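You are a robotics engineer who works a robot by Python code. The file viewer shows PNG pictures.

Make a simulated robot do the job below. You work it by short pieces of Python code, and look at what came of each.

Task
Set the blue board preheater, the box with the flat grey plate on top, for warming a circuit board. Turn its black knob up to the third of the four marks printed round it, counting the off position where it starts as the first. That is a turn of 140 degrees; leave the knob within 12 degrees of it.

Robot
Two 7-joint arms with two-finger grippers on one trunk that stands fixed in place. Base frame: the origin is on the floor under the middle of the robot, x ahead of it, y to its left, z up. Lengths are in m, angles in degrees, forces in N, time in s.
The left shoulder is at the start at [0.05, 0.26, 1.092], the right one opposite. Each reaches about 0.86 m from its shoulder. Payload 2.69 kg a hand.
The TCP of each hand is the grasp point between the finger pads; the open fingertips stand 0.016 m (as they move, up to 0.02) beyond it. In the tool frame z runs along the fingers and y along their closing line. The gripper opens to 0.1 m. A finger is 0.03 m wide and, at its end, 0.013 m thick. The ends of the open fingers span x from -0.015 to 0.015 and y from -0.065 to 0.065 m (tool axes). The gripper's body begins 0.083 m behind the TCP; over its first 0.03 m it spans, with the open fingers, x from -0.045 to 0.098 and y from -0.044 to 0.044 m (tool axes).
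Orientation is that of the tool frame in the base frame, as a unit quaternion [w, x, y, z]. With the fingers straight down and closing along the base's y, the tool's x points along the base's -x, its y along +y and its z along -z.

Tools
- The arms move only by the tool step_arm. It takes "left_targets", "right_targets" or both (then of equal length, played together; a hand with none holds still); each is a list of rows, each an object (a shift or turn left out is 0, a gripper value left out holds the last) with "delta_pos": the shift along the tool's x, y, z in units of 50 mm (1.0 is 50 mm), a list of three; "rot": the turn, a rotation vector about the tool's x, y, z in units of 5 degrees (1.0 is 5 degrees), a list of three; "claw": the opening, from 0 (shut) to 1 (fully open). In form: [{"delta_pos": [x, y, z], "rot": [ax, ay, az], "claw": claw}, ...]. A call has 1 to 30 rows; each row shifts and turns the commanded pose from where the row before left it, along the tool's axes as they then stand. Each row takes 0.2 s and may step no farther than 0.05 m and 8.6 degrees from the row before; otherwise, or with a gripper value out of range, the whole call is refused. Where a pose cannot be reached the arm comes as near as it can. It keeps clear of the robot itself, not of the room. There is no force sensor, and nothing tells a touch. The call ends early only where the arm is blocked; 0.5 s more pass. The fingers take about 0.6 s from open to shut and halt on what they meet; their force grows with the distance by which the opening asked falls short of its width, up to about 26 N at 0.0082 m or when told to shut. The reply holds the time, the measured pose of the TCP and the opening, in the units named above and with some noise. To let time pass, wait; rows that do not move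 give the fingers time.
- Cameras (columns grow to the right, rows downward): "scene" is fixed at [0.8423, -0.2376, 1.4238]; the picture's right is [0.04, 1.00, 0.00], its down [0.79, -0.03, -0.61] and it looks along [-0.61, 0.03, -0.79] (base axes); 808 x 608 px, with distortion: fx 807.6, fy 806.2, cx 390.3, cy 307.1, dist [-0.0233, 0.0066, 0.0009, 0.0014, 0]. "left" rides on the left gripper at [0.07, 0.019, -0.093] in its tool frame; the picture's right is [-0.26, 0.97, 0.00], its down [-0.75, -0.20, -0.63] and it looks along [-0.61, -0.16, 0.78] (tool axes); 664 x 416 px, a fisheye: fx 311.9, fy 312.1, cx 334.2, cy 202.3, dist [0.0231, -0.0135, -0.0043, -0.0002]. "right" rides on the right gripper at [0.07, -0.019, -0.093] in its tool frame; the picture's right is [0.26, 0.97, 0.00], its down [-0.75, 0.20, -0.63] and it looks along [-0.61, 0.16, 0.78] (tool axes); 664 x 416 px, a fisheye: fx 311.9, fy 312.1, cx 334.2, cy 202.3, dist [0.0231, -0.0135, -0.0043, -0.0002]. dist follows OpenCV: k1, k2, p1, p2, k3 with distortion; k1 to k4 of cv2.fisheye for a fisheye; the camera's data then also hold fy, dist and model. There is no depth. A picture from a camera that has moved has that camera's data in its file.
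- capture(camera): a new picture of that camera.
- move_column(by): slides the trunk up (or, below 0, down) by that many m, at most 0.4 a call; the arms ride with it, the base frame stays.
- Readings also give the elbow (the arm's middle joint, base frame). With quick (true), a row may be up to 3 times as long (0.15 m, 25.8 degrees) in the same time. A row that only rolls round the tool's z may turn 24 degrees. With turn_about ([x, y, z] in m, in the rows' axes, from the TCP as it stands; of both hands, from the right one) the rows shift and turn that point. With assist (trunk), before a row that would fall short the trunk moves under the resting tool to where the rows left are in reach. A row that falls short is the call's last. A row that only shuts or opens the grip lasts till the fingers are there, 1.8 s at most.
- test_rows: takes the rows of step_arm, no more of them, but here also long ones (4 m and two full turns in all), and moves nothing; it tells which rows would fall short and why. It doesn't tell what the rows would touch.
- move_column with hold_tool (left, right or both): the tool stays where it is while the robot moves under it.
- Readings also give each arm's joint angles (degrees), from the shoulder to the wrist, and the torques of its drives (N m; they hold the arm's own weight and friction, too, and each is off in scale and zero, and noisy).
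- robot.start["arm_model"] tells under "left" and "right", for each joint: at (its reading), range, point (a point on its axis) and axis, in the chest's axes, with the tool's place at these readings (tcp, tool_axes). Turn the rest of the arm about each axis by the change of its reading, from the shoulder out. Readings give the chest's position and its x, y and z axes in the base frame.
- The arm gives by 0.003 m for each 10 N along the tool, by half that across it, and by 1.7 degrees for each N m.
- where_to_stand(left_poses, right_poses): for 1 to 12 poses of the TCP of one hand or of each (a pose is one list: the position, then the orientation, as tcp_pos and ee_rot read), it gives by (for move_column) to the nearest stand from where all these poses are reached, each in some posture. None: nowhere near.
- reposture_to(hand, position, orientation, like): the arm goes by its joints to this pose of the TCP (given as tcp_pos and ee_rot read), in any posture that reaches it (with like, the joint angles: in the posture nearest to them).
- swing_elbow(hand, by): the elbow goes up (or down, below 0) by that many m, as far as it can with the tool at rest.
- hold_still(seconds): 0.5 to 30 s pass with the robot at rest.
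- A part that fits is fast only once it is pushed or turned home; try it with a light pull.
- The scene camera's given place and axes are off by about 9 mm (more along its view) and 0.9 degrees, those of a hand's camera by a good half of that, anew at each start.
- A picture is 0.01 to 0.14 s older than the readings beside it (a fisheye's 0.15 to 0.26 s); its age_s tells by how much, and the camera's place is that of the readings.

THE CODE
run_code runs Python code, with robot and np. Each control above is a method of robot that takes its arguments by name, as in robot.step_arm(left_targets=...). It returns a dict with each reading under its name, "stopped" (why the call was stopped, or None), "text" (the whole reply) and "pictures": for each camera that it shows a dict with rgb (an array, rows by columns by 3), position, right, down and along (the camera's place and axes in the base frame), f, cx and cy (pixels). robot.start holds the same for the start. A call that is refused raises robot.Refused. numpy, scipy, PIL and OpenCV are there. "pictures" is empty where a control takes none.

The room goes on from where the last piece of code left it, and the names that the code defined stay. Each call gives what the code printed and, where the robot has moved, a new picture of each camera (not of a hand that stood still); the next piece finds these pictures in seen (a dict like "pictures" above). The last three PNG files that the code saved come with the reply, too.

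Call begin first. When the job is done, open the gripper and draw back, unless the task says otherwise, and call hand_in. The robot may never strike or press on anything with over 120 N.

Request:
begin()

```text
The code runs in /workdir/runs/start0.
time: 0.0
left_tcp_pos: [0.4436, -0.0416, 0.9459]
left_ee_rot: [0.0, 0.0, 1.0, 0.0]
left_finger_gap: 0.1001
left_joint angles: [94.8, 5.7, -85.7, 87.3, -85.4, 94.9, -98.0]
left_joint torques: [18.14, 0.36, 6.54, -0.48, 0.03, 0.04, -0.01]
left_elbow: [0.3808, 0.2712, 1.1204]
right_tcp_pos: [0.3011, -0.3998, 1.0288]
right_ee_rot: [0.0, 0.0, 1.0, 0.001]
right_finger_gap: 0.1004
right_joint angles: [19.6, 108.3, 0.3, 128.1, -63.6, 94.8, -143.9]
right_joint torques: [5.36, 9.36, 5.3, -3.77, -0.13, -0.13, -0.05]
right_elbow: [0.0339, -0.5745, 1.1975]
trunk travel left (down, up): [-0.15, 0.173]
chest position: [-0.0002, -0.0001, 1.0924]
chest axes: [[1.0, 0.0, 0.0], [0.0, 1.0, 0.0], [0.0, 0.0, 1.0]]
at 0 s; pictures: scene, right, left
```

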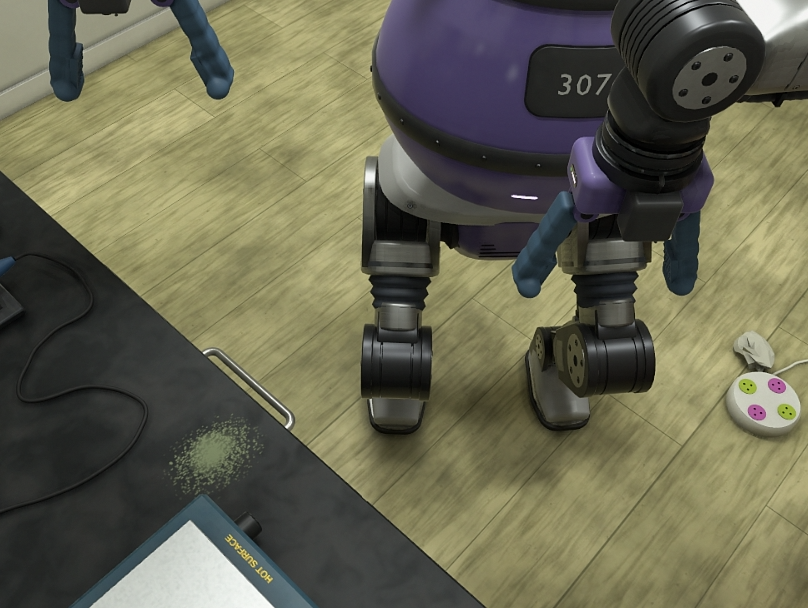

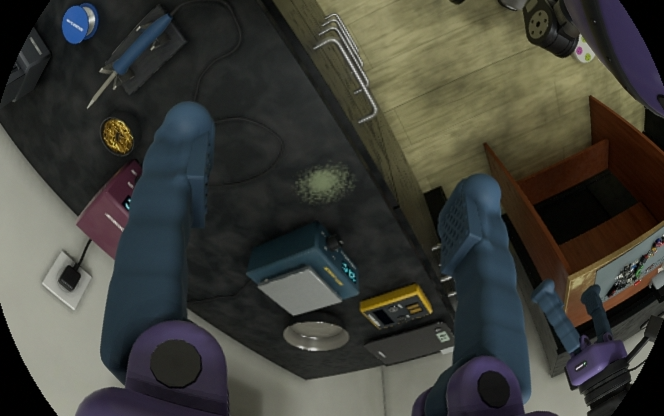

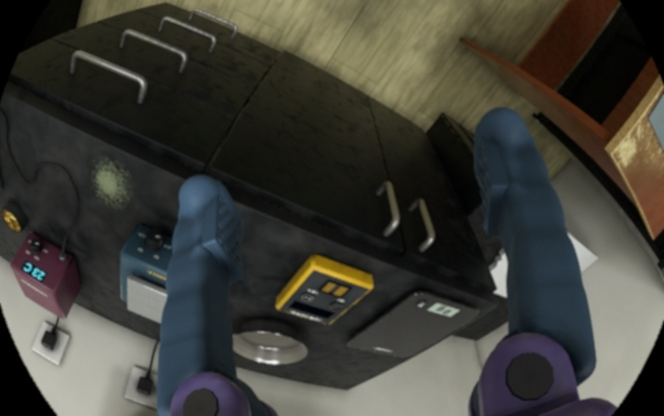

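```python
import cv2, json
from PIL import Image
from scipy.spatial.transform import Rotation as Rot
S=robot.start
print([k for k in S.keys()])
for k,p in S['pictures'].items():
    print(k,{a:(b if a!='rgb' else b.shape) for a,b in p.items()})
print(S['arm_model'])
def crop(p,box,s,name):
    im=Image.fromarray(p['rgb']).crop(box); im=im.resize((im.width*s,im.height*s),Image.LANCZOS); im.save(name)
P=S['pictures']
crop(P['scene'],(130,440,370,608),4,'a.png')
crop(P['right'],(230,190,400,330),6,'b.png')
crop(P['left'],(90,190,240,340),6,'c.png')
```

```text
['stopped', 'text', 'time', 'left_tcp_pos', 'left_ee_rot', 'left_finger_gap', 'left_joint angles', 'left_joint torques', 'left_elbow', 'right_tcp_pos', 'right_ee_rot', 'right_finger_gap', 'right_joint angles', 'right_joint torques', 'right_elbow', 'trunk travel left (down, up)', 'chest position', 'chest axes', 'pictures', 'arm_model']
scene {'position': array([ 0.8423, -0.2376,  1.4238]), 'right': array([0.0419, 0.9991, 0.    ]), 'down': array([ 0.7898, -0.0332, -0.6124]), 'along': array([-0.6119,  0.0257, -0.7905]), 'f': 807.6, 'cx': 390.3, 'cy': 307.1, 'fy': 806.2, 'dist': array([-0.0233,  0.0066,  0.0009,  0.0014,  0.    ]), 'model': 'radial', 'age_s': 0.069, 'rgb': (608, 808, 3)}
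right {'position': array([ 0.2319, -0.4195,  1.1206]), 'right': array([-2.568e-01,  9.665e-01,  7.000e-04]), 'down': array([0.7502, 0.1989, 0.6306]), 'along': array([ 0.6093,  0.1624, -0.7761]), 'f': 311.9, 'cx': 334.2, 'cy': 202.3, 'fy': 312.1, 'dist': array([ 0.0231, -0.0135, -0.0043, -0.0002]), 'model': 'fisheye', 'age_s': 0.211, 'rgb': (416, 664, 3)}
left {'position': array([ 0.3731, -0.021 ,  1.0385]), 'right': array([2.577e-01, 9.662e-01, 7.000e-04]), 'down': array([ 0.751 , -0.2007,  0.6289]), 'along': array([ 0.6078, -0.1615, -0.7775]), 'f': 311.9, 'cx': 334.2, 'cy': 202.3, 'fy': 312.1, 'dist': array([ 0.0231, -0.0135, -0.0043, -0.0002]), 'model': 'fisheye', 'age_s': 0.25, 'rgb': (416, 664, 3)}
{'left': {'at': [94.81, 5.66, -85.75, 87.26, -85.42, 94.93, -98.03], 'range': [[-66.0, 170.0], [-23.0, 147.0], [-147.0, 147.0], [2.0, 144.0], [-164.0, 164.0], [-115.0, 115.0], [-172.0, 172.0]], 'point': [[0.05, 0.1914, 0.0], [0.05, 0.26, 0.0], [0.1482, 0.2698, 0.0083], [0.3791, 0.2727, 0.0292], [0.4131, 0.1746, 0.0396], [0.4434, -0.04, 0.0583], [0.4433, -0.04, 0.0033]], 'axis': [[0.0, -1.0, 0.0], [-0.0838, 0.0, 0.9965], [-0.9916, -0.0987, -0.0834], [0.0909, -0.0737, -0.9931], [-0.1392, 0.9865, -0.086], [0.9902, 0.1397, -0.0002], [0.0002, 0.0, 1.0]], 'slides': [False, False, False, False, False, False, False], 'tcp': [0.4433, -0.0401, -0.1467], 'tool_axes': [[-1.0, -0.0001, 0.0002], [-0.0001, 1.0, 0.0], [-0.0002, 0.0, -1.0]]}, 'right': {'at': [19.57, 108.33, 0.3, 128.07, -63.62, 94.84, -143.89], 'range': [[-66.0, 170.0], [-23.0, 147.0], [-147.0, 147.0], [2.0, 144.0], [-164.0, 164.0], [-115.0, 115.0], [-172.0, 172.0]], 'point': [[0.05, -0.1914, 0.0], [0.05, -0.26, 0.0], [0.0396, -0.354, 0.0293], [0.0341, -0.5732, 0.1046], [0.1265, -0.5281, 0.1221], [0.3017, -0.4004, 0.1406],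 [0.3017, -0.4004, 0.0856]], 'axis': [[0.0, -1.0, 0.0], [-0.9422, 0.0, -0.335], [-0.1053, -0.9493, 0.2963], [-0.323, 0.3145, 0.8926], [0.8054, 0.5866, 0.0848], [-0.5887, 0.8083, -0.0001], [0.0004, 0.0002, -1.0]], 'slides': [False, False, False, False, False, False, False], 'tcp': [0.3018, -0.4004, -0.0644], 'tool_axes': [[-1.0, 0.0007, -0.0004], [0.0007, 1.0, 0.0002], [0.0004, 0.0002, -1.0]]}}
at 0 s; pictures: a.png, b.png, c.png
```

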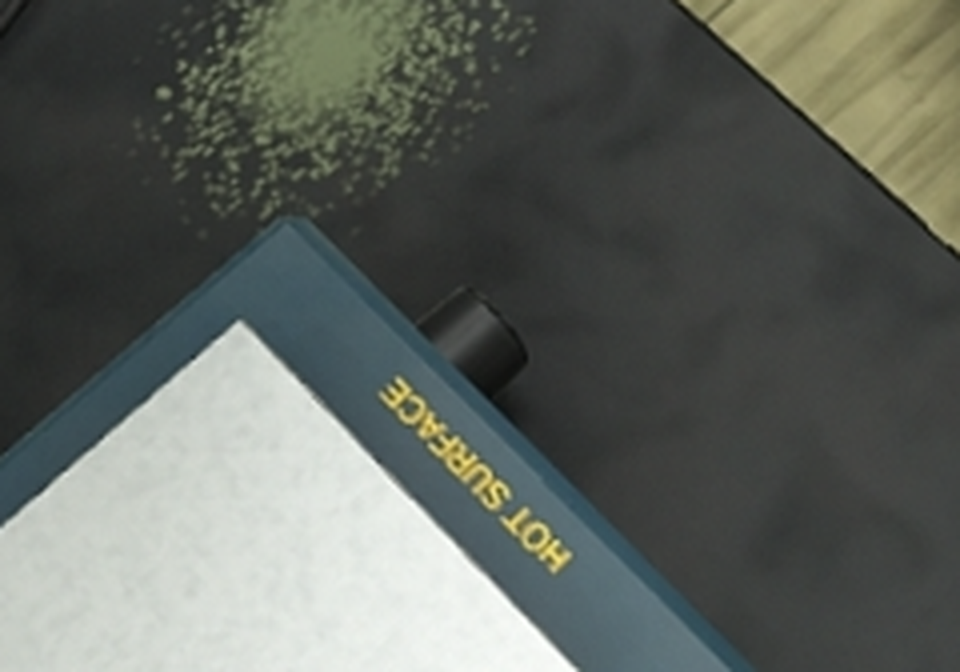

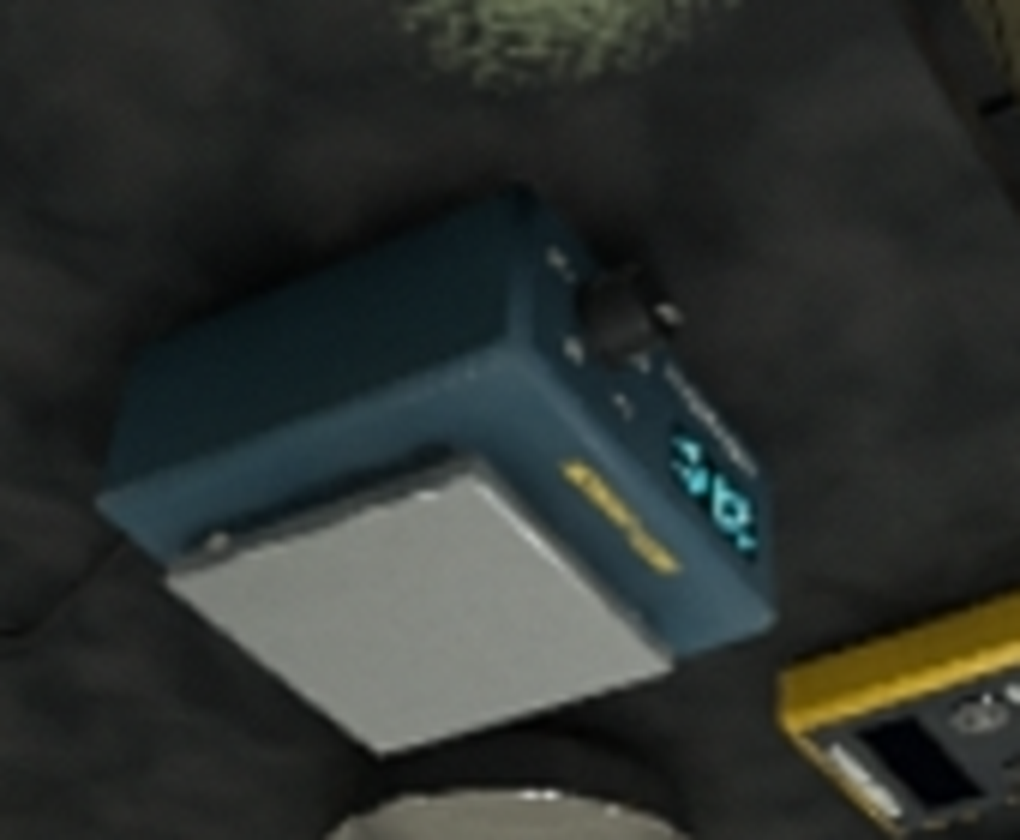

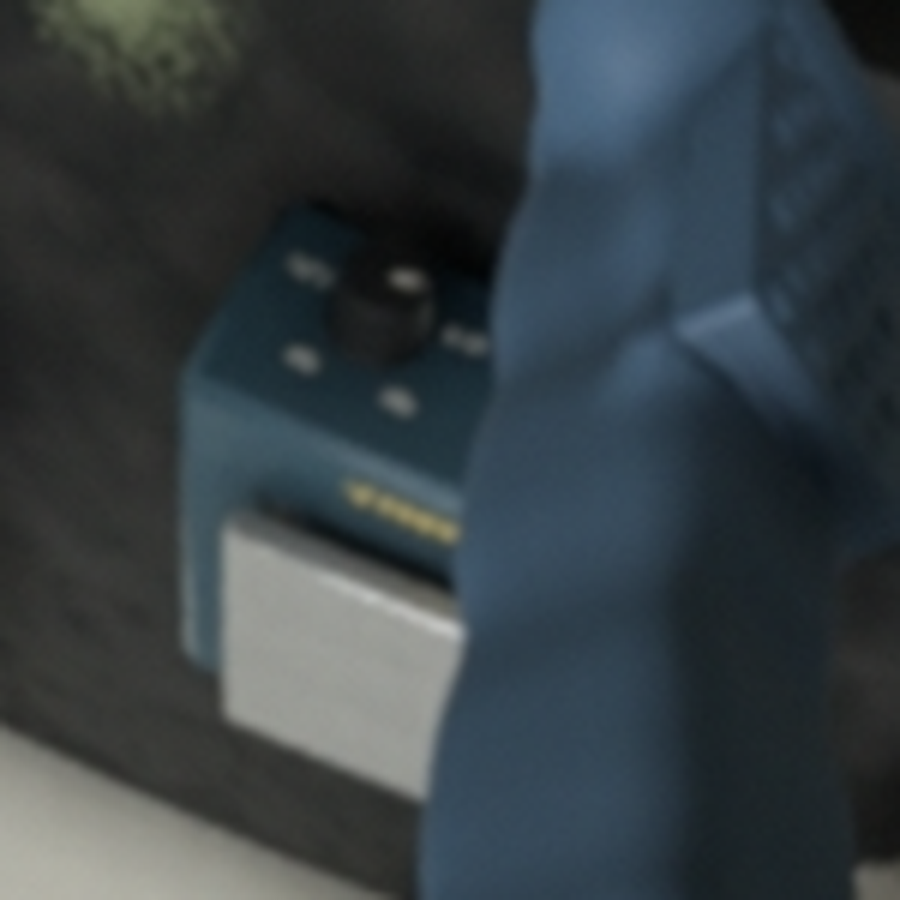

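```python
def ray(p,uv):
    K=np.array([[p['f'],0,p['cx']],[0,p['fy'],p['cy']],[0,0,1]])
    pts=np.array(uv,float).reshape(1,1,2)
    if p['model']=='fisheye': n=cv2.fisheye.undistortPoints(pts,K,np.array(p['dist'],float))
    else: n=cv2.undistortPoints(pts,K,np.array(p['dist'],float))
    x,y=n.ravel(); d=x*p['right']+y*p['down']+p['along']
    return np.array(p['position']),d/np.linalg.norm(d)
def proj(p,X):
    X=np.atleast_2d(X)-p['position']
    c=np.stack([X@p['right'],X@p['down'],X@p['along']],1).reshape(-1,1,3)
    K=np.array([[p['f'],0,p['cx']],[0,p['fy'],p['cy']],[0,0,1]])
    if p['model']=='fisheye': u,_=cv2.fisheye.projectPoints(c,np.zeros(3),np.zeros(3),K,np.array(p['dist'],float))
    else: u,_=cv2.projectPoints(c,np.zeros(3),np.zeros(3),K,np.array(p['dist'],float))
    return u.reshape(-1,2)
def tri(obs):
    A=np.zeros((3,3));b=np.zeros(3);rs=[]
    for p,uv in obs:
        o,d=ray(p,uv);M=np.eye(3)-np.outer(d,d);A+=M;b+=M@o;rs.append((o,M))
    X=np.linalg.solve(A,b)
    return X,[round(float(np.linalg.norm(M@(X-o))),4) for o,M in rs]
def onz(p,uv,z):
    o,d=ray(p,uv);return o+d*(z-o[2])/d[2]
sc,r,l=P['scene'],P['right'],P['left']
A=lambda x,y:(130+x/4,440+y/4);B=lambda x,y:(230+x/6,190+y/6);C=lambda x,y:(90+x/6,190+y/6)
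print('plate corner',tri([(sc,A(240,320)),(r,B(472,470)),(l,C(228,525))]))
print('top corner',tri([(sc,A(290,222)),(r,B(515,350)),(l,C(190,378))]))
print('knob face',tri([(sc,A(502,318)),(r,B(650,305)),(l,C(388,290))]))
print('stain',tri([(sc,(211,455)),(r,(324,182)),(l,(111,182))]))
print('bottom corner',tri([(r,B(520,188)),(l,C(295,205))]))
for z in [0.7,0.72,0.75]:
  print(z,onz(sc,(0,172),z),onz(sc,(486,607),z))
```

```text
plate corner (array([ 0.58888445, -0.37015457,  0.83209015]), [0.0113, 0.0068, 0.0059])
top corner (array([ 0.56042602, -0.36645264,  0.81495379]), [0.0112, 0.0071, 0.0059])
knob face (array([ 0.56986443, -0.32812683,  0.78321746]), [0.0108, 0.0052, 0.007])
stain (array([ 0.48928854, -0.3749414 ,  0.74836827]), [0.0141, 0.009, 0.0071])
bottom corner (array([ 0.5619592 , -0.36006982,  0.75577178]), [0.0009, 0.0009])
0.7 [ 0.03538858 -0.71753565  0.7       ] [ 0.62025738 -0.14396927  0.7       ]
0.72 [ 0.05768511 -0.70427409  0.72      ] [ 0.62639285 -0.14655647  0.72      ]
0.75 [ 0.0911299  -0.68438176  0.75      ] [ 0.63559606 -0.15043727  0.75      ]
at 0 s; pictures: none, as the robot has not moved
```

```python
from scipy.optimize import least_squares
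AM=S['arm_model']
def fk(hand,q,cz=1.0924,allp=False):
    m=AM[hand];R=np.eye(3);t=np.zeros(3);pts=[]
    for i in range(7):
        a=np.array(m['axis'][i]);a=a/np.linalg.norm(a);p=np.array(m['point'][i])
        pts.append(R@p+t+[0,0,cz])
        Ri=Rot.from_rotvec(a*np.radians(q[i]-m['at'][i])).as_matrix()
        t=t+R@(p-Ri@p);R=R@Ri
    T=R@np.array(m['tcp'])+t+[0,0,cz];Rt=R@np.array(m['tool_axes']).T
    return (T,Rt,np.array(pts)) if allp else (T,Rt)
def ik(hand,pos,Rm,q0,cz,w=1e-4):
    rg=np.array(AM[hand]['range'])
    def f(q):
        T,R=fk(hand,q,cz)
        return np.r_[(T-pos)*10,Rot.from_matrix(R@Rm.T).as_rotvec(),w*(q-q0)]
    s=least_squares(f,np.clip(q0,rg[:,0]+1,rg[:,1]-1),bounds=(rg[:,0],rg[:,1]))
    return s.x,np.linalg.norm(s.fun[:6])
def q2R(q): return Rot.from_quat([q[1],q[2],q[3],q[0]]).as_matrix()
def R2q(R):
    q=Rot.from_matrix(R).as_quat();return [float(q[3]),float(q[0]),float(q[1]),float(q[2])]
def toolR(yaw,pitch,roll):
    y,p=np.radians([yaw,pitch])
    z=np.array([np.cos(y)*np.cos(p),np.sin(y)*np.cos(p),-np.sin(p)])
    x=np.array([0,0,1.])-z*z[2];x/=np.linalg.norm(x)
    return np.stack([x,np.cross(z,x),z],1)@Rot.from_euler('z',roll,degrees=True).as_matrix()
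np.set_printoptions(precision=4,suppress=True,linewidth=150)
K0=np.array([0.575,-0.333,0.783])
rng=np.random.default_rng(0)
for hand in ['left','right']:
  rg=np.array(AM[hand]['range'])
  for cz in [0.95,1.02]:
    for k in range(8):
        q0=rng.uniform(rg[:,0],rg[:,1])*0.7 if k else np.array(AM[hand]['at'])
        q,e=ik(hand,K0,toolR(-45.5,0,0),q0,cz)
        if e<0.01: print(hand,cz,q.round(0),fk(hand,q,cz,True)[2][3])
print(robot.where_to_stand(left_poses=[list(K0)+R2q(toolR(-45.5,0,ro)) for ro in (-70,0,70)]))
```

```text
right 0.95 [ 17.   8. -19. 106. 115.  72.  59.] [ 0.166  -0.2996  0.643 ]
right 0.95 [  13.  -18.    2.  106.  -80.  -46. -131.] [ 0.1414 -0.1566  0.6496]
right 0.95 [ 14. -23.   5. 106.  97.  41.  48.] [ 0.1408 -0.1328  0.6587]
right 0.95 [  22.   19.  -30.  106.  -57.  -83. -115.] [ 0.1864 -0.3567  0.6648]
right 0.95 [ 13. -11.  -4. 106. 104.  53.  51.] [ 0.1446 -0.1957  0.6398]
right 0.95 [ 13. -13.  -3. 106. 103.  52.  51.] [ 0.1437 -0.1871  0.6415]
right 0.95 [  14.  -23.    5.  106.  -83.  -41. -132.] [ 0.1408 -0.1328  0.6587]
right 1.02 [ 10. -23.   8.  98.  85.  37.  66.] [ 0.1209 -0.1337  0.7228]
right 1.02 [  10.  -22.    8.   98.  -94.  -37. -114.] [ 0.1206 -0.1372  0.7213]
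right 1.02 [  10.  -23.    8.   98.  -95.  -37. -114.] [ 0.1209 -0.1337  0.7228]
{'stopped': None, 'text': 'by: None', 'by': None, 'pictures': {}}
at 0 s; pictures: scene
```

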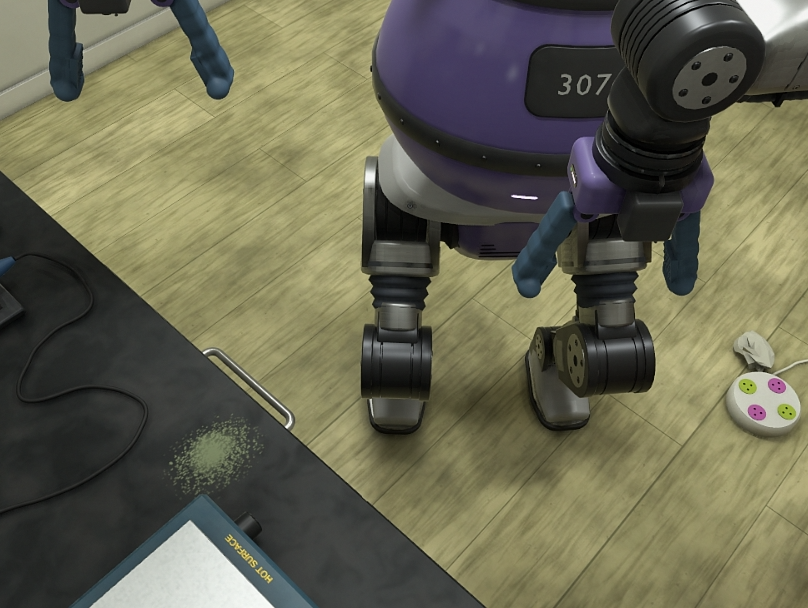

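```python
print('wood corner',tri([(r,(486,143)),(l,(461,40))]))
print('wood top corner',tri([(r,(567,276)),(l,(607,143))]))
print('handle end',tri([(sc,(291,427)),(r,(374,117)),(l,(144,82))]), tri([(sc,(214,351)),(r,(331,40)),(l,(76,54))]))
crop(r,(400,0,664,416),3,'a.png')
crop(l,(400,0,664,416),3,'b.png')
n0=np.array([-0.70,0.714,0])
for cz in [1.0924,1.02,0.96]:
  for back,up,pitch in [(0.12,0.15,20),(0.1,0.08,10),(0.06,0.02,0),(0,0,0)]:
    pos=K0+n0*back+[0,0,up]
    q,e=ik('right',pos,toolR(-45.5,pitch,0),np.array([15,0,-10,105,105,60,55.]),cz)
    print(cz,back,up,q.round(0),round(e,4),fk('right',q,cz,True)[2][3])
print(robot.where_to_stand(right_poses=[list(K0)+R2q(toolR(-45.5,0,ro)) for ro in (-70,0,70)]))
```

```text
wood corner (array([0.6101, 0.34  , 0.0377]), [0.0006, 0.0006])
wood top corner (array([0.6161, 0.3243, 0.7306]), [0.0059, 0.0059])
handle end (array([ 0.4045, -0.313 ,  0.6511]), [0.0141, 0.01, 0.0103]) (array([ 0.304 , -0.4091,  0.6515]), [0.0108, 0.007, 0.0071])
1.0924 0.12 0.15 [ 10. -19. -19. 122. 110.  81.  35.] 0.0 [ 0.12   -0.1477  0.7895]
1.0924 0.1 0.08 [  2. -10. -19. 112. 104.  69.  56.] 0.0 [ 0.0803 -0.1947  0.7697]
1.0924 0.06 0.02 [  3.  -2. -18.  97.  95.  64.  78.] 0.0 [ 0.0873 -0.2442  0.7643]
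1.0924 0 0 [  9.   1. -14.  88.  97.  60.  83.] 0.0 [ 0.1202 -0.2629  0.7694]
1.02 0.12 0.15 [ 20. -23. -18. 124. 109.  87.  23.] 0.0 [ 0.1696 -0.1254  0.7428]
1.02 0.1 0.08 [  8. -13. -19. 119. 106.  73.  42.] 0.0 [ 0.114  -0.1774  0.7064]
1.02 0.06 0.02 [  5.  -4. -17. 107.  99.  64.  64.] 0.0 [ 0.0997 -0.2285  0.6947]
1.02 0 0 [ 10.  -1. -11.  98. 103.  59.  68.] 0.0 [ 0.1283 -0.2493  0.699 ]
0.96 0.12 0.15 [ 31. -23. -18. 123. 109.  95.  16.] 0.0 [ 0.2225 -0.1255  0.7121]
0.96 0.1 0.08 [ 15. -16. -19. 122. 108.  78.  32.] 0.0 [ 0.152  -0.1608  0.6616]
0.96 0.06 0.02 [  9.  -7. -16. 113. 103.  66.  52.] 0.0 [ 0.1224 -0.2155  0.6405]
0.96 0 0 [ 14.  -3. -10. 105. 108.  61.  56.] 0.0 [ 0.1471 -0.2399  0.6446]
{'stopped': None, 'text': 'by: 0.0', 'by': 0.0, 'pictures': {}}
at 0 s; pictures: scene, a.png, b.png
```

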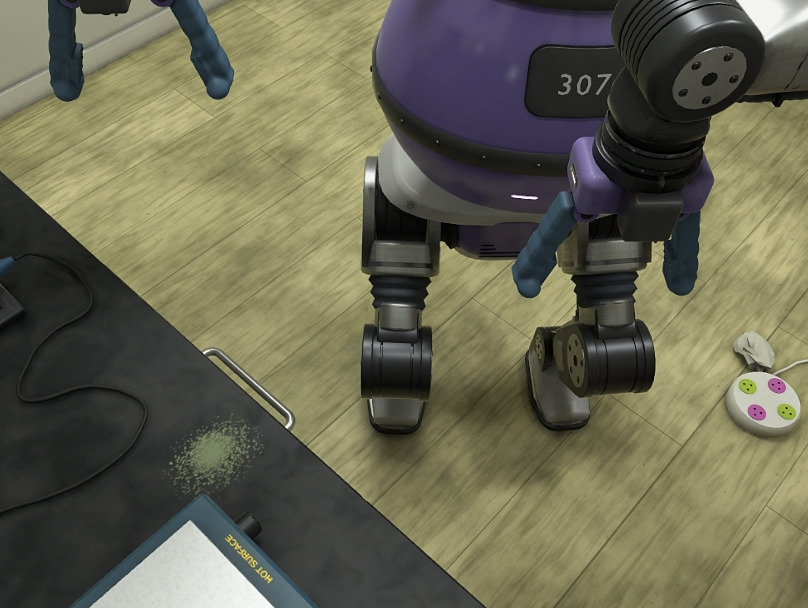

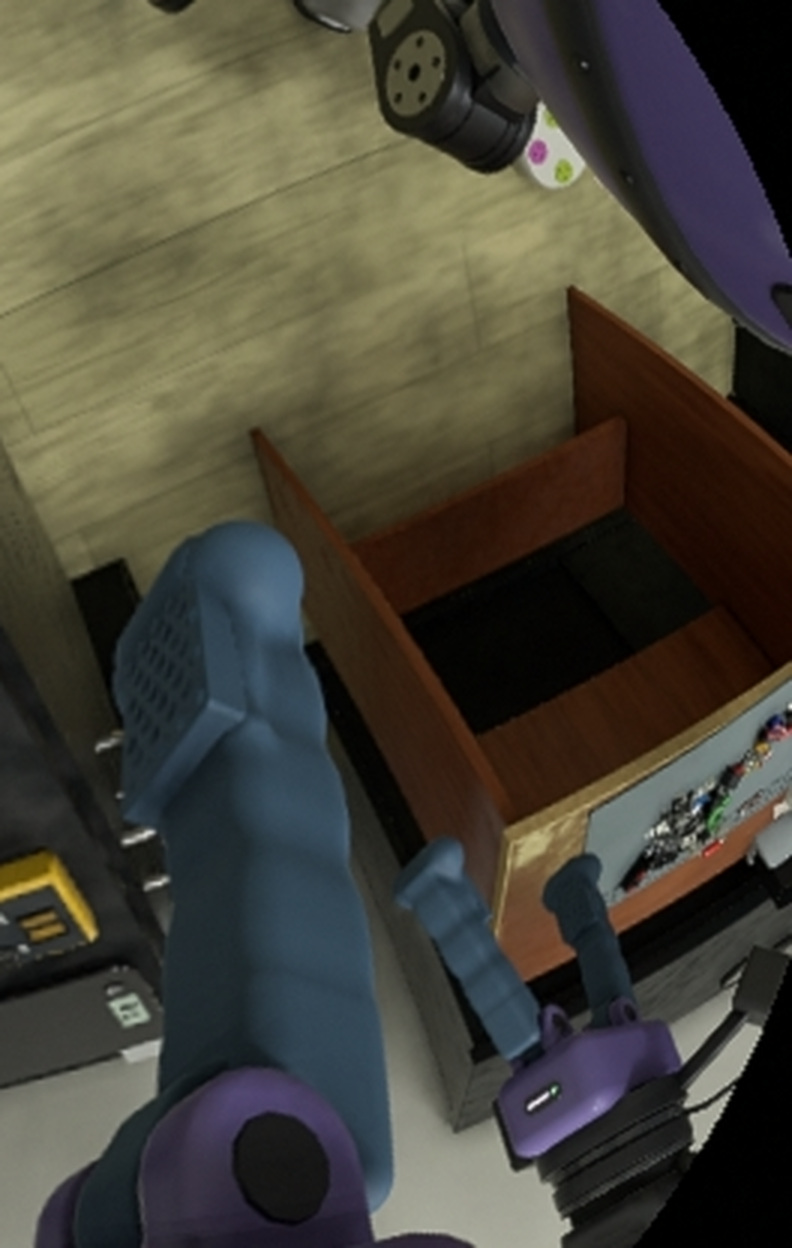

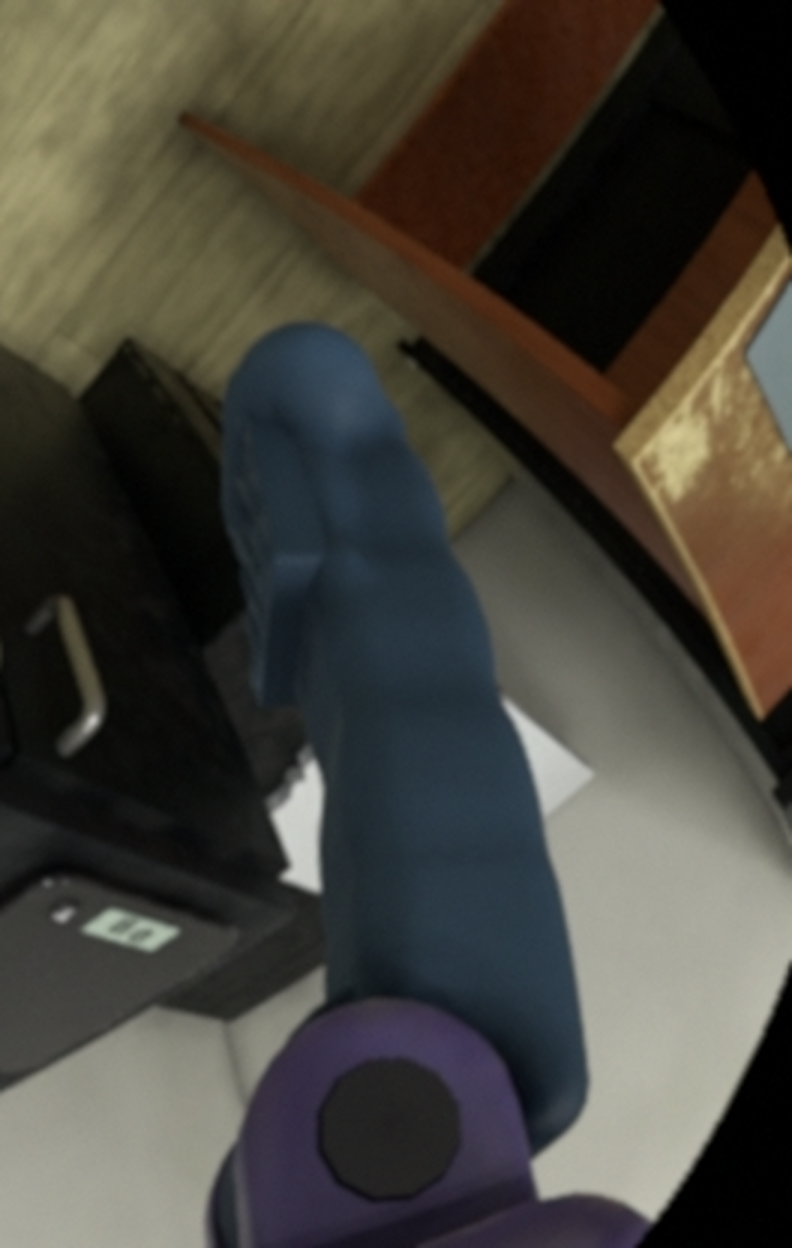

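```python
last=dict(S)
def pose(hand): return np.array(last[hand+'_tcp_pos']),q2R(last[hand+'_ee_rot'])
def mkrows(p0,R0,p1,R1,vs=0.03,va=6,claw=None):
    rv=Rot.from_matrix(R0.T@R1).as_rotvec()
    n=int(max(1,np.ceil(np.linalg.norm(p1-p0)/vs),np.ceil(np.degrees(np.linalg.norm(rv))/va)))
    rows=[];R=R0.copy()
    for i in range(n):
        row={'delta_pos':[float(v) for v in R.T@(p1-p0)/n/0.05],'rot':[float(v) for v in np.degrees(rv)/n/5]}
        if claw is not None: row['claw']=claw
        rows.append(row);R=R@Rot.from_rotvec(rv/n).as_matrix()
    return rows
def show(hand):
    print('t',last['time'],'stopped',last['stopped'])
    for k in ['tcp_pos','ee_rot','finger_gap','joint angles','joint torques','elbow']: print(' ',k,last[hand+'_'+k])
    print('  chest',last['chest position'])
def step(hand,rows,**kw):
    global last
    for i in range(0,len(rows),30):
        last=robot.step_arm(**{hand+'_targets':rows[i:i+30]},**kw)
        if last['stopped']: print(last['text']);break
    return last
def go(hand,p1,R1=None,**kw):
    p0,R0=pose(hand)
    step(hand,mkrows(p0,R0,np.array(p1,float),R0 if R1 is None else R1,**kw));show(hand)
go('left',[0.40,0.18,0.98])
```

```text
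t 2.1 stopped None
  tcp_pos [0.3983, 0.1828, 0.9826]
  ee_rot [0.0, 0.0, 1.0, -0.001]
  finger_gap 0.1001
  joint angles [95.7, 44.9, -79.0, 118.1, -79.2, 101.1, -105.4]
  joint torques [15.16, -0.22, 5.4, -1.05, 0.12, 0.1, 0.02]
  elbow [0.2965, 0.4784, 1.1205]
  chest [-0.0001, -0.0003, 1.0924]
at 2 s; pictures: scene, left
```

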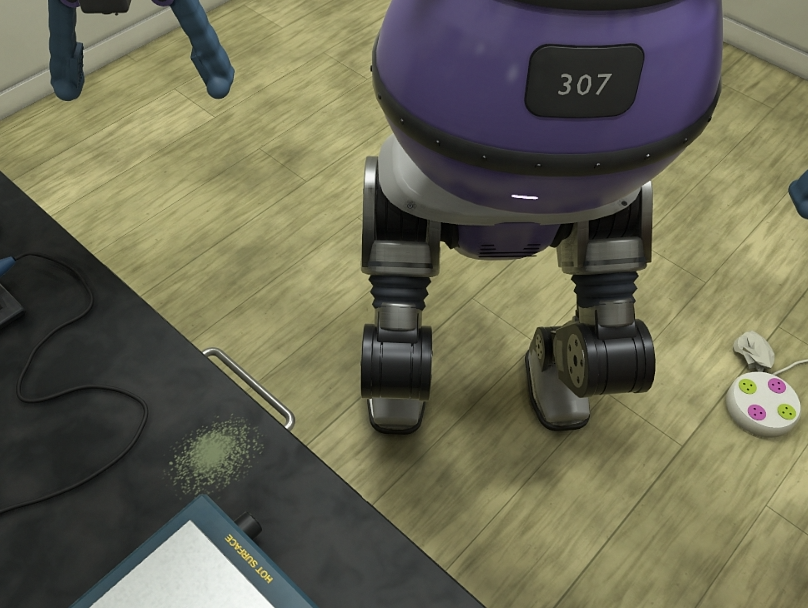

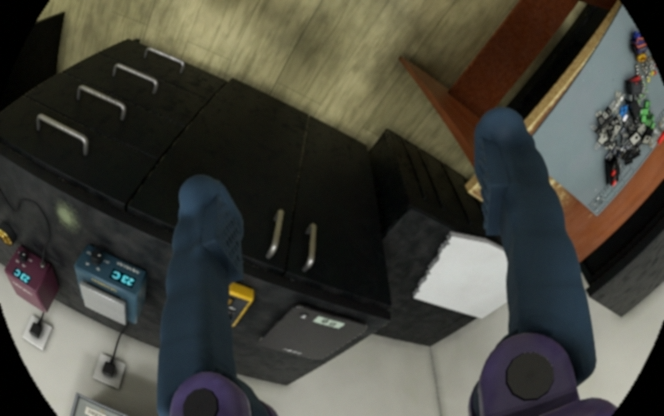

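```python
qa=np.array(last['right_joint angles'])
posV=K0+n0*0.08+[0,0,0.2]; RV=toolR(-45.5,20,0)
qb,e=ik('right',posV,RV,np.array([20,15,-35,115,110,85,40.]),1.0924)
print(posV,qb.round(0),e)
for s in np.linspace(0,1,11):
    T,R,pts=fk('right',qa+(qb-qa)*s,1.0924,True)
    print(round(s,1),T,R[:,2].round(2),'elbow',pts[3],'wrist',pts[5])
```

```text
[ 0.519  -0.2759  0.983 ] [ 26.  -1. -23. 120. 126. 100.  35.] 2.1431465813385675e-05
0.0 [ 0.3018 -0.4001  1.028 ] [ 0.  0. -1.] elbow [ 0.0341 -0.5733  1.1968] wrist [ 0.3016 -0.4003  1.233 ]
0.1 [ 0.2667 -0.3267  1.0206] [-0.24  0.42 -0.88] elbow [ 0.0544 -0.5874  1.1383] wrist [ 0.3154 -0.4118  1.2006]
0.2 [ 0.2317 -0.2739  1.0532] [-0.48  0.68 -0.55] elbow [ 0.0766 -0.5892  1.0788] wrist [ 0.3303 -0.4138  1.1661]
0.3 [ 0.2058 -0.2575  1.1085] [-0.68  0.72 -0.11] elbow [ 0.0998 -0.5788  1.0205] wrist [ 0.3456 -0.4056  1.1317]
0.4 [ 0.1979 -0.2801  1.1638] [-0.79  0.52  0.31] elbow [ 0.1232 -0.5565  0.9658] wrist [ 0.3604 -0.3874  1.0996]
0.5 [ 0.2148 -0.3309  1.1981] [-0.77  0.14  0.62] elbow [ 0.1456 -0.5231  0.9165] wrist [ 0.3736 -0.3598  1.0718]
0.6 [ 0.258  -0.3887  1.1984] [-0.62 -0.31  0.72] elbow [ 0.1662 -0.4799  0.8746] wrist [ 0.3843 -0.3241  1.0504]
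0.7 [ 0.323  -0.4282  1.1631] [-0.33 -0.71  0.62] elbow [ 0.1839 -0.4284  0.8414] wrist [ 0.3915 -0.2819  1.0369]
0.8 [ 0.3986 -0.4279  1.1024] [ 0.02 -0.94  0.34] elbow [ 0.1979 -0.3707  0.8183] wrist [ 0.3943 -0.2353  1.0325]
0.9 [ 0.4695 -0.3764  1.0352] [ 0.38 -0.93 -0.01] elbow [ 0.2075 -0.3089  0.8059] wrist [ 0.3919 -0.1866  1.0378]
1.0 [ 0.519  -0.2759  0.983 ] [ 0.66 -0.67 -0.34] elbow [ 0.212  -0.2452  0.8046] wrist [ 0.384  -0.1385  1.0532]
at 2 s; pictures: none, as the robot has not moved
```

```python
try:
    last=robot.reposture_to(hand='right',position=[float(v) for v in posV],orientation=R2q(RV),like=[float(v) for v in qb])
    print(last['text'])
except robot.Refused as e: print('refused',e)
```

```text
time: 6.9
left_tcp_pos: [0.398, 0.1815, 0.9811]
left_ee_rot: [0.0, 0.0, 1.0, 0.0]
left_finger_gap: 0.1001
left_joint angles: [96.3, 45.0, -80.0, 118.1, -79.1, 100.6, -105.5]
left_joint torques: [14.34, 0.23, 5.56, -0.55, -0.01, -0.01, 0.02]
left_elbow: [0.2943, 0.4809, 1.1239]
right_tcp_pos: [0.5189, -0.2778, 0.9848]
right_ee_rot: [0.224, 0.755, -0.317, 0.528]
right_finger_gap: 0.1004
right_joint angles: [128.9, 18.5, -141.8, 120.4, 58.1, -94.6, -37.1]
right_joint torques: [14.46, -1.39, 3.89, -3.52, -0.69, -1.05, -0.08]
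right_elbow: [0.305, -0.3509, 1.2782]
trunk travel left (down, up): [-0.15, 0.173]
chest position: [-0.0007, 0.0007, 1.0918]
chest axes: [[1.0, 0.0, 0.0], [0.0, 1.0, -0.0002], [0.0, 0.0002, 1.0]]
at 7 s; pictures: scene, right
```

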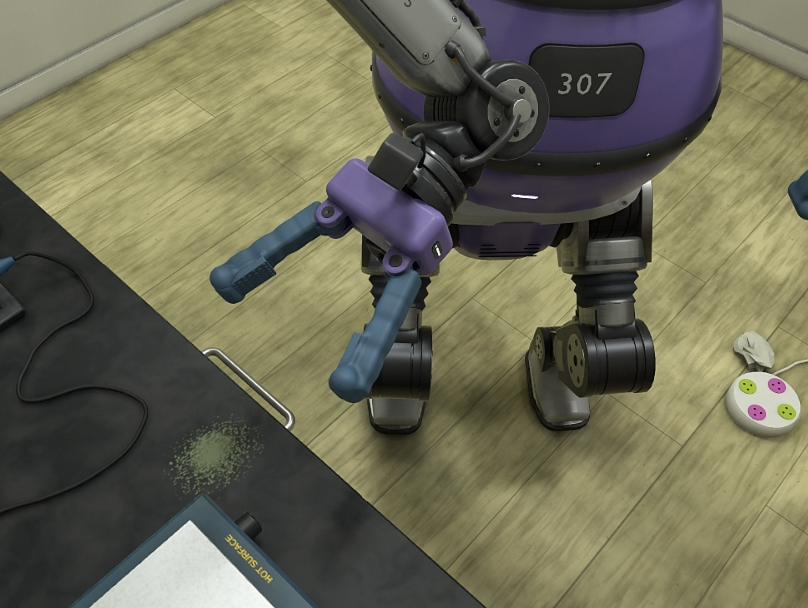

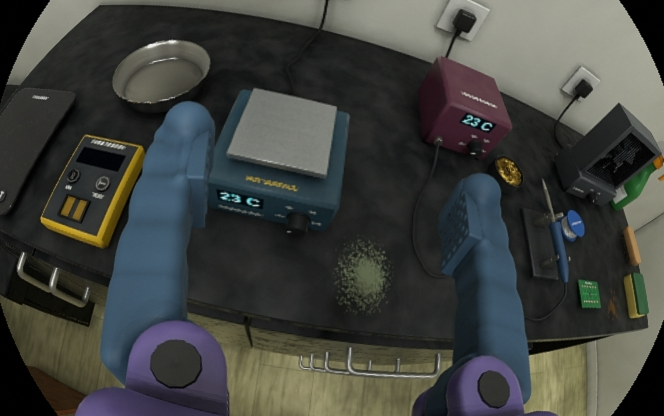

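```python
V=[dict(seen['right'])]; SC=[dict(seen['scene'])]
crop(V[0],(190,70,400,260),5,'a.png')
p0,R0=pose('right')
q=np.array(last['right_joint angles'])
for back,up,pitch in [(0.08,0.15,20),(0.08,0.1,15),(0.08,0.05,8),(0.06,0.02,0),(0,0,0)]:
    pos=K0+n0*back+[0,0,up]
    q,e=ik('right',pos,toolR(-45.5,pitch,0),q,1.0924)
    print(back,up,q.round(0),round(e,4),fk('right',q,1.0924,True)[2][3])
rows=mkrows(p0,R0,K0+n0*0.06+[0,0,0.02],toolR(-45.5,0,0))+mkrows(K0+n0*0.06+[0,0,0.02],toolR(-45.5,0,0),K0,toolR(-45.5,0,0))
print(robot.test_rows(right_targets=rows)['text'])
```

```text
0.08 0.15 [ 122.   16. -144.  119.   54.  -95.  -31.] 0.0 [ 0.3312 -0.3402  1.2467]
0.08 0.1 [ 112.   12. -147.  114.   49. -100.  -24.] 0.0 [ 0.3578 -0.3181  1.1981]
0.08 0.05 [  99.   11. -147.  107.   40. -109.  -22.] 0.0 [ 0.3747 -0.3119  1.1263]
0.06 0.02 [  89.   12. -147.   97.   30. -114.  -24.] 0.0 [ 0.3747 -0.3184  1.0716]
0 0 [  86.   17. -147.   88.   23. -105.  -28.] 0.0 [ 0.3676 -0.3439  1.0552]
every row is in reach
at 7 s; pictures: scene, a.png
```

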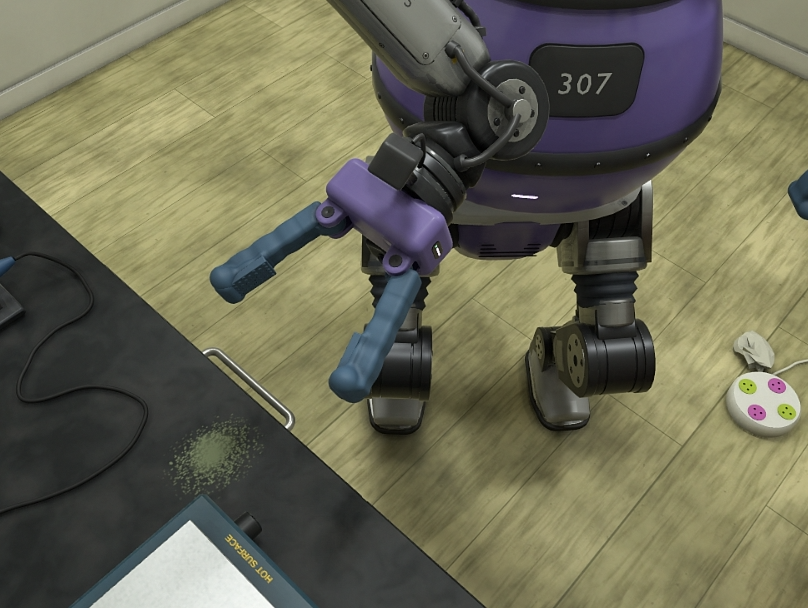

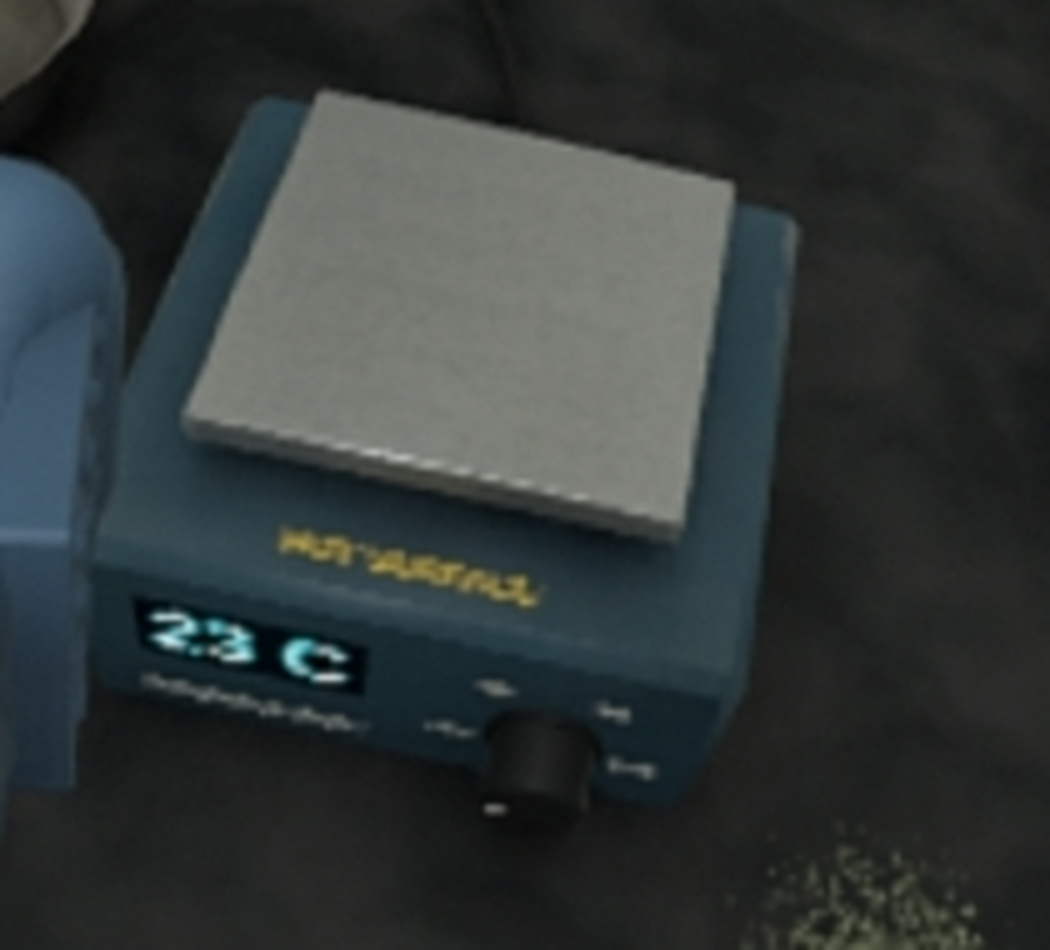

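```python
last=robot.move_column(by=-0.08); show('right')
V.append(dict(robot.capture(camera='right')['pictures']['right']))
go('right',K0+n0*0.07+[0,0,0.06],toolR(-45.5,10,0))
robot.hold_still(seconds=0.5)
V.append(dict(robot.capture(camera='right')['pictures']['right']))
crop(V[1],(170,60,400,260),5,'a.png')
crop(V[2],(170,60,400,260),5,'b.png')
```

```text
t 8.4 stopped None
  tcp_pos [0.5189, -0.2747, 0.9026]
  ee_rot [0.224, 0.756, -0.317, 0.528]
  finger_gap 0.1004
  joint angles [128.9, 18.4, -141.6, 120.4, 58.3, -94.6, -37.1]
  joint torques [14.69, -1.44, 3.45, -3.63, -0.88, -0.95, -0.05]
  elbow [0.3068, -0.354, 1.2027]
  chest [0.0005, 0.0006, 1.0124]
t 9.5 stopped None
  tcp_pos [0.5264, -0.2853, 0.8441]
  ee_rot [0.245, 0.706, -0.295, 0.595]
  finger_gap 0.1004
  joint angles [115.7, 14.0, -146.8, 116.0, 46.4, -103.5, -27.1]
  joint torques [16.54, -0.24, 3.55, -2.08, -0.56, -1.0, -0.08]
  elbow [0.3494, -0.3291, 1.1375]
  chest [-0.0012, -0.0008, 1.0121]
at 10 s; pictures: scene, right, left, a.png, b.png
```

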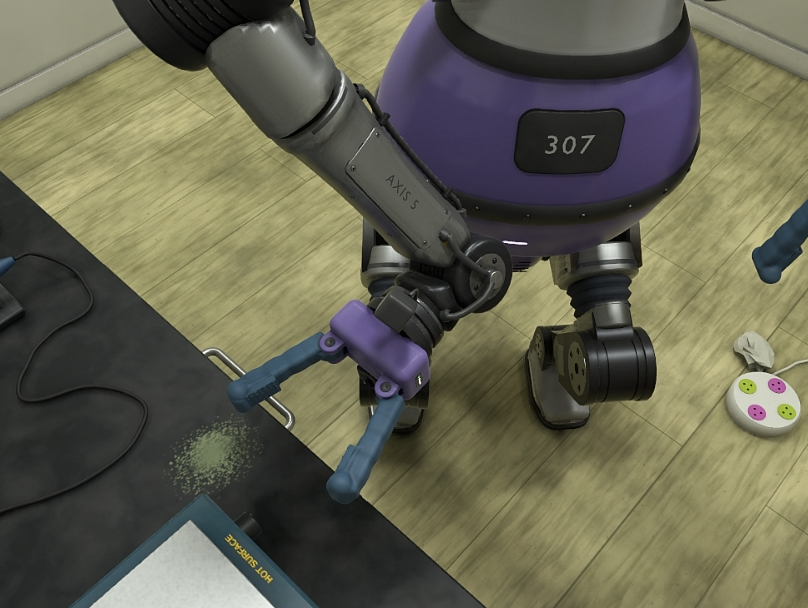

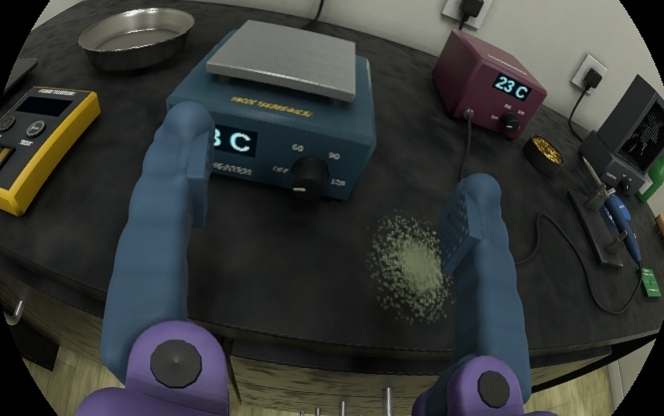

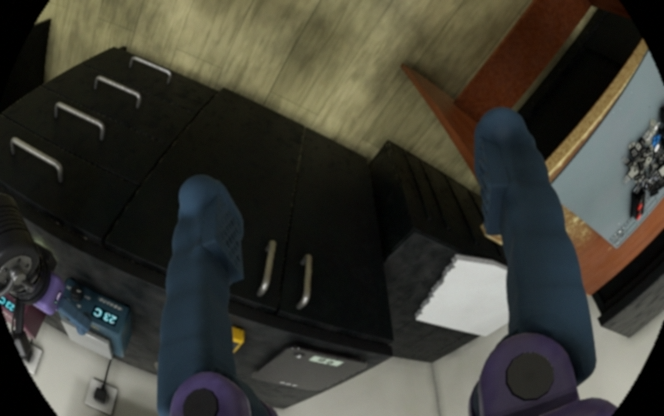

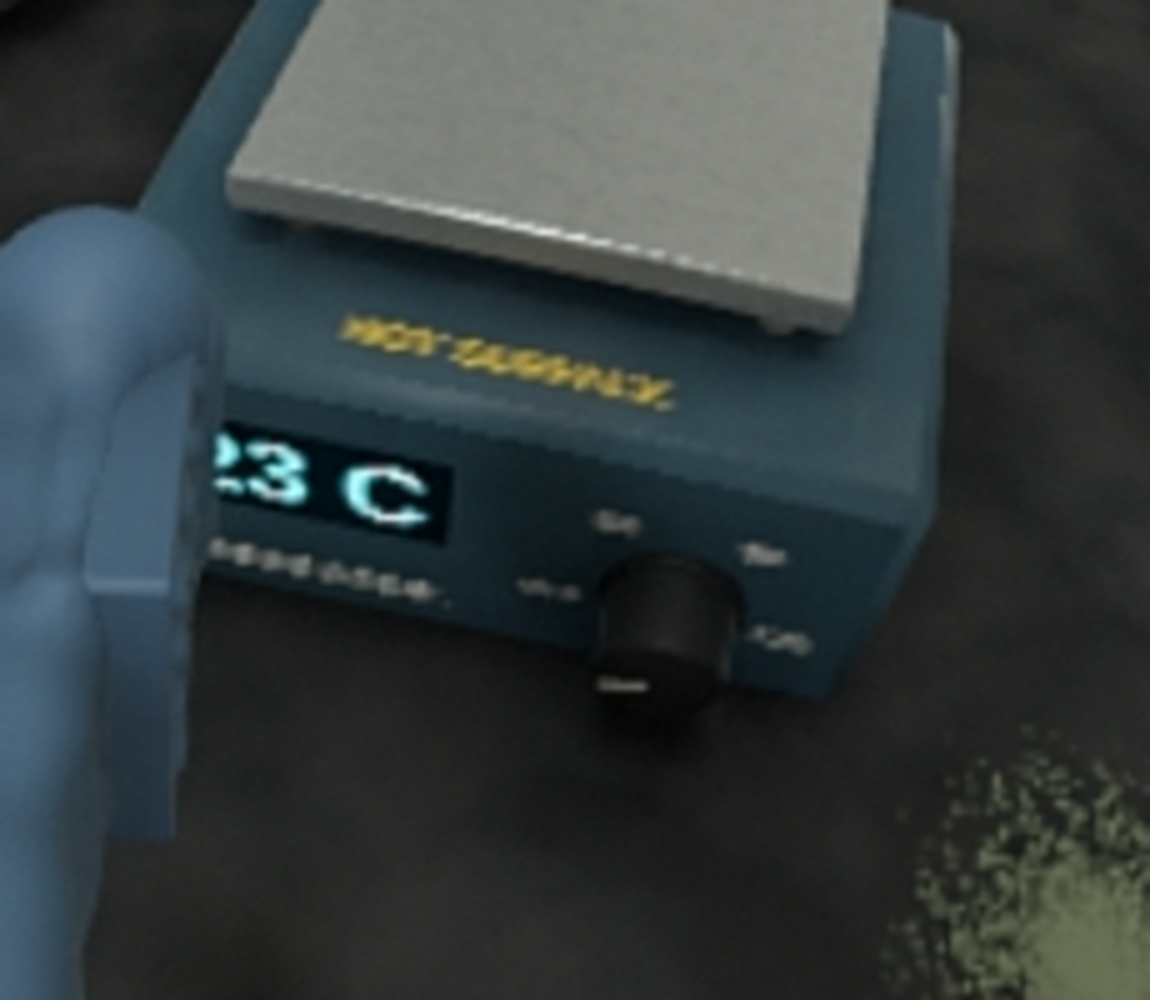

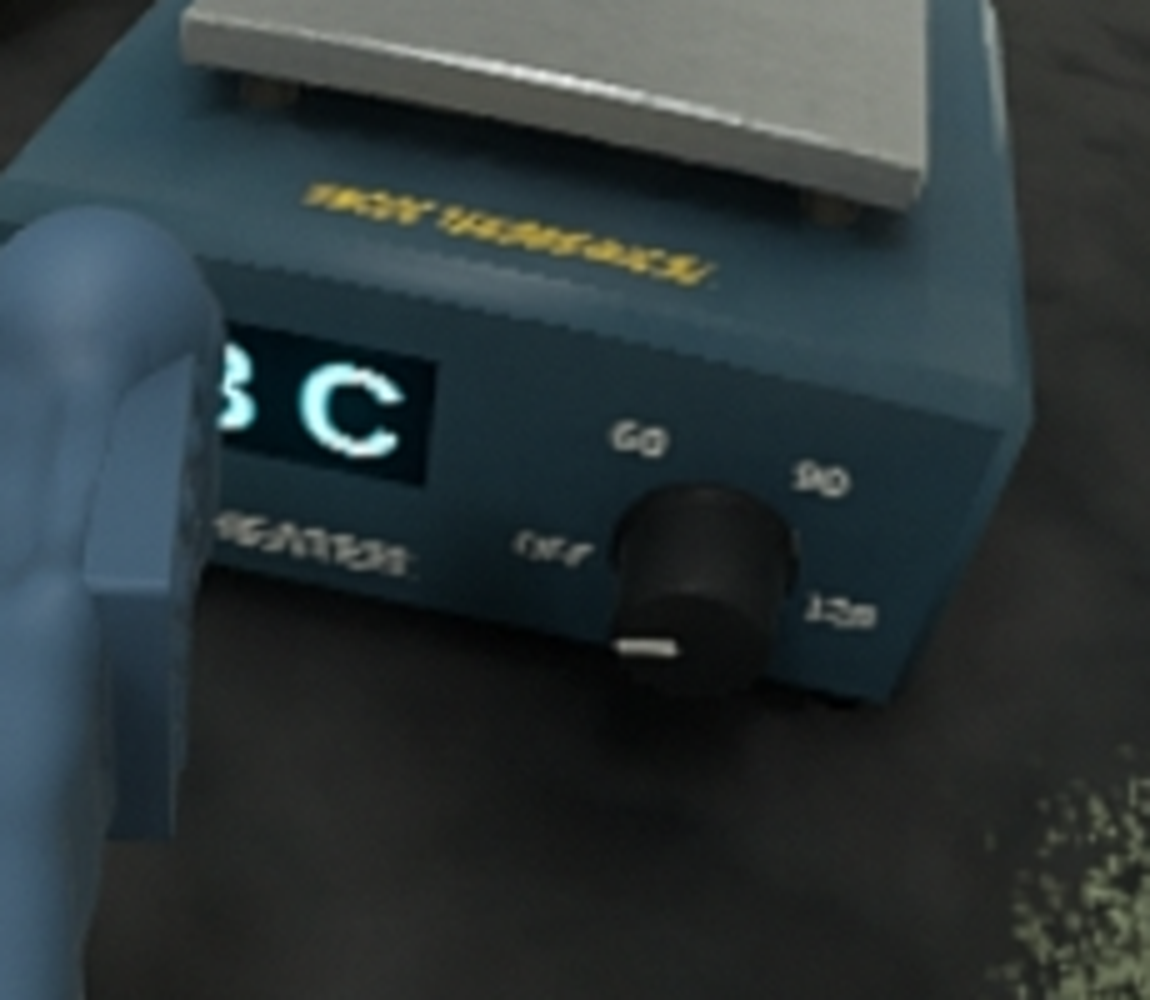

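```python
def view(n=6,cam='right'):
    global last
    robot.hold_still(seconds=0.5)
    ps=[];Rs=[];ims=[];tp=[];tq=[]
    for i in range(n):
        c=robot.capture(camera=cam);p=c['pictures'][cam]
        ps.append(p['position']);Rs.append(np.stack([p['right'],p['down'],p['along']],1));ims.append(p['rgb'].astype(float))
        if cam+'_tcp_pos' in c: tp.append(c[cam+'_tcp_pos']);tq.append(q2R(c[cam+'_ee_rot']))
    v=dict(p);v['position']=np.mean(ps,0);Rm=Rot.from_matrix(np.array(Rs)).mean().as_matrix()
    v['right'],v['down'],v['along']=Rm.T
    v['rgb']=np.mean(ims,0).round().astype(np.uint8);v['sd']=np.std(ps,0)
    if tp: v['tcp']=np.mean(tp,0);v['R']=Rot.from_matrix(np.array(tq)).mean().as_matrix()
    return v
W=[view()]
print(W[0]['sd'],W[0].get('tcp'),W[0]['position'])
c=robot.capture(camera='right');print(c['text'])
PV=K0+n0*0.07+[0,0,0.06]
for ro in (-50,50):
    go('right',PV,toolR(-45.5,10,ro),va=8)
    W.append(view())
for i,v in enumerate(W): Image.fromarray(v['rgb']).resize((1328,832),Image.LANCZOS).save('w%d.png'%i)
```

```text
[0. 0. 0.] None [ 0.4838 -0.2162  0.9283]
taken
t 12.3 stopped None
  tcp_pos [0.5263, -0.2818, 0.8419]
  ee_rot [0.475, 0.766, 0.029, 0.432]
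  finger_gap 0.1004
  joint angles [115.7, 12.9, -146.8, 115.5, 47.7, -103.3, -76.7]
  joint torques [16.7, -0.04, 3.21, -2.12, -0.67, -1.08, 0.0]
  elbow [0.3456, -0.3234, 1.138]
  chest [-0.0005, 0.0009, 1.011]
t 15.8 stopped None
  tcp_pos [0.5257, -0.2829, 0.8432]
  ee_rot [-0.024, 0.516, -0.566, 0.642]
  finger_gap 0.1004
  joint angles [103.6, 26.6, -130.7, 115.9, 31.8, -115.1, 7.9]
  joint torques [15.57, -1.85, 5.12, -1.55, -0.72, -1.04, -0.1]
  elbow [0.3474, -0.3944, 1.0704]
  chest [-0.0005, 0.0009, 1.0107]
at 16 s; pictures: scene, right, w0.png, w1.png, w2.png
```

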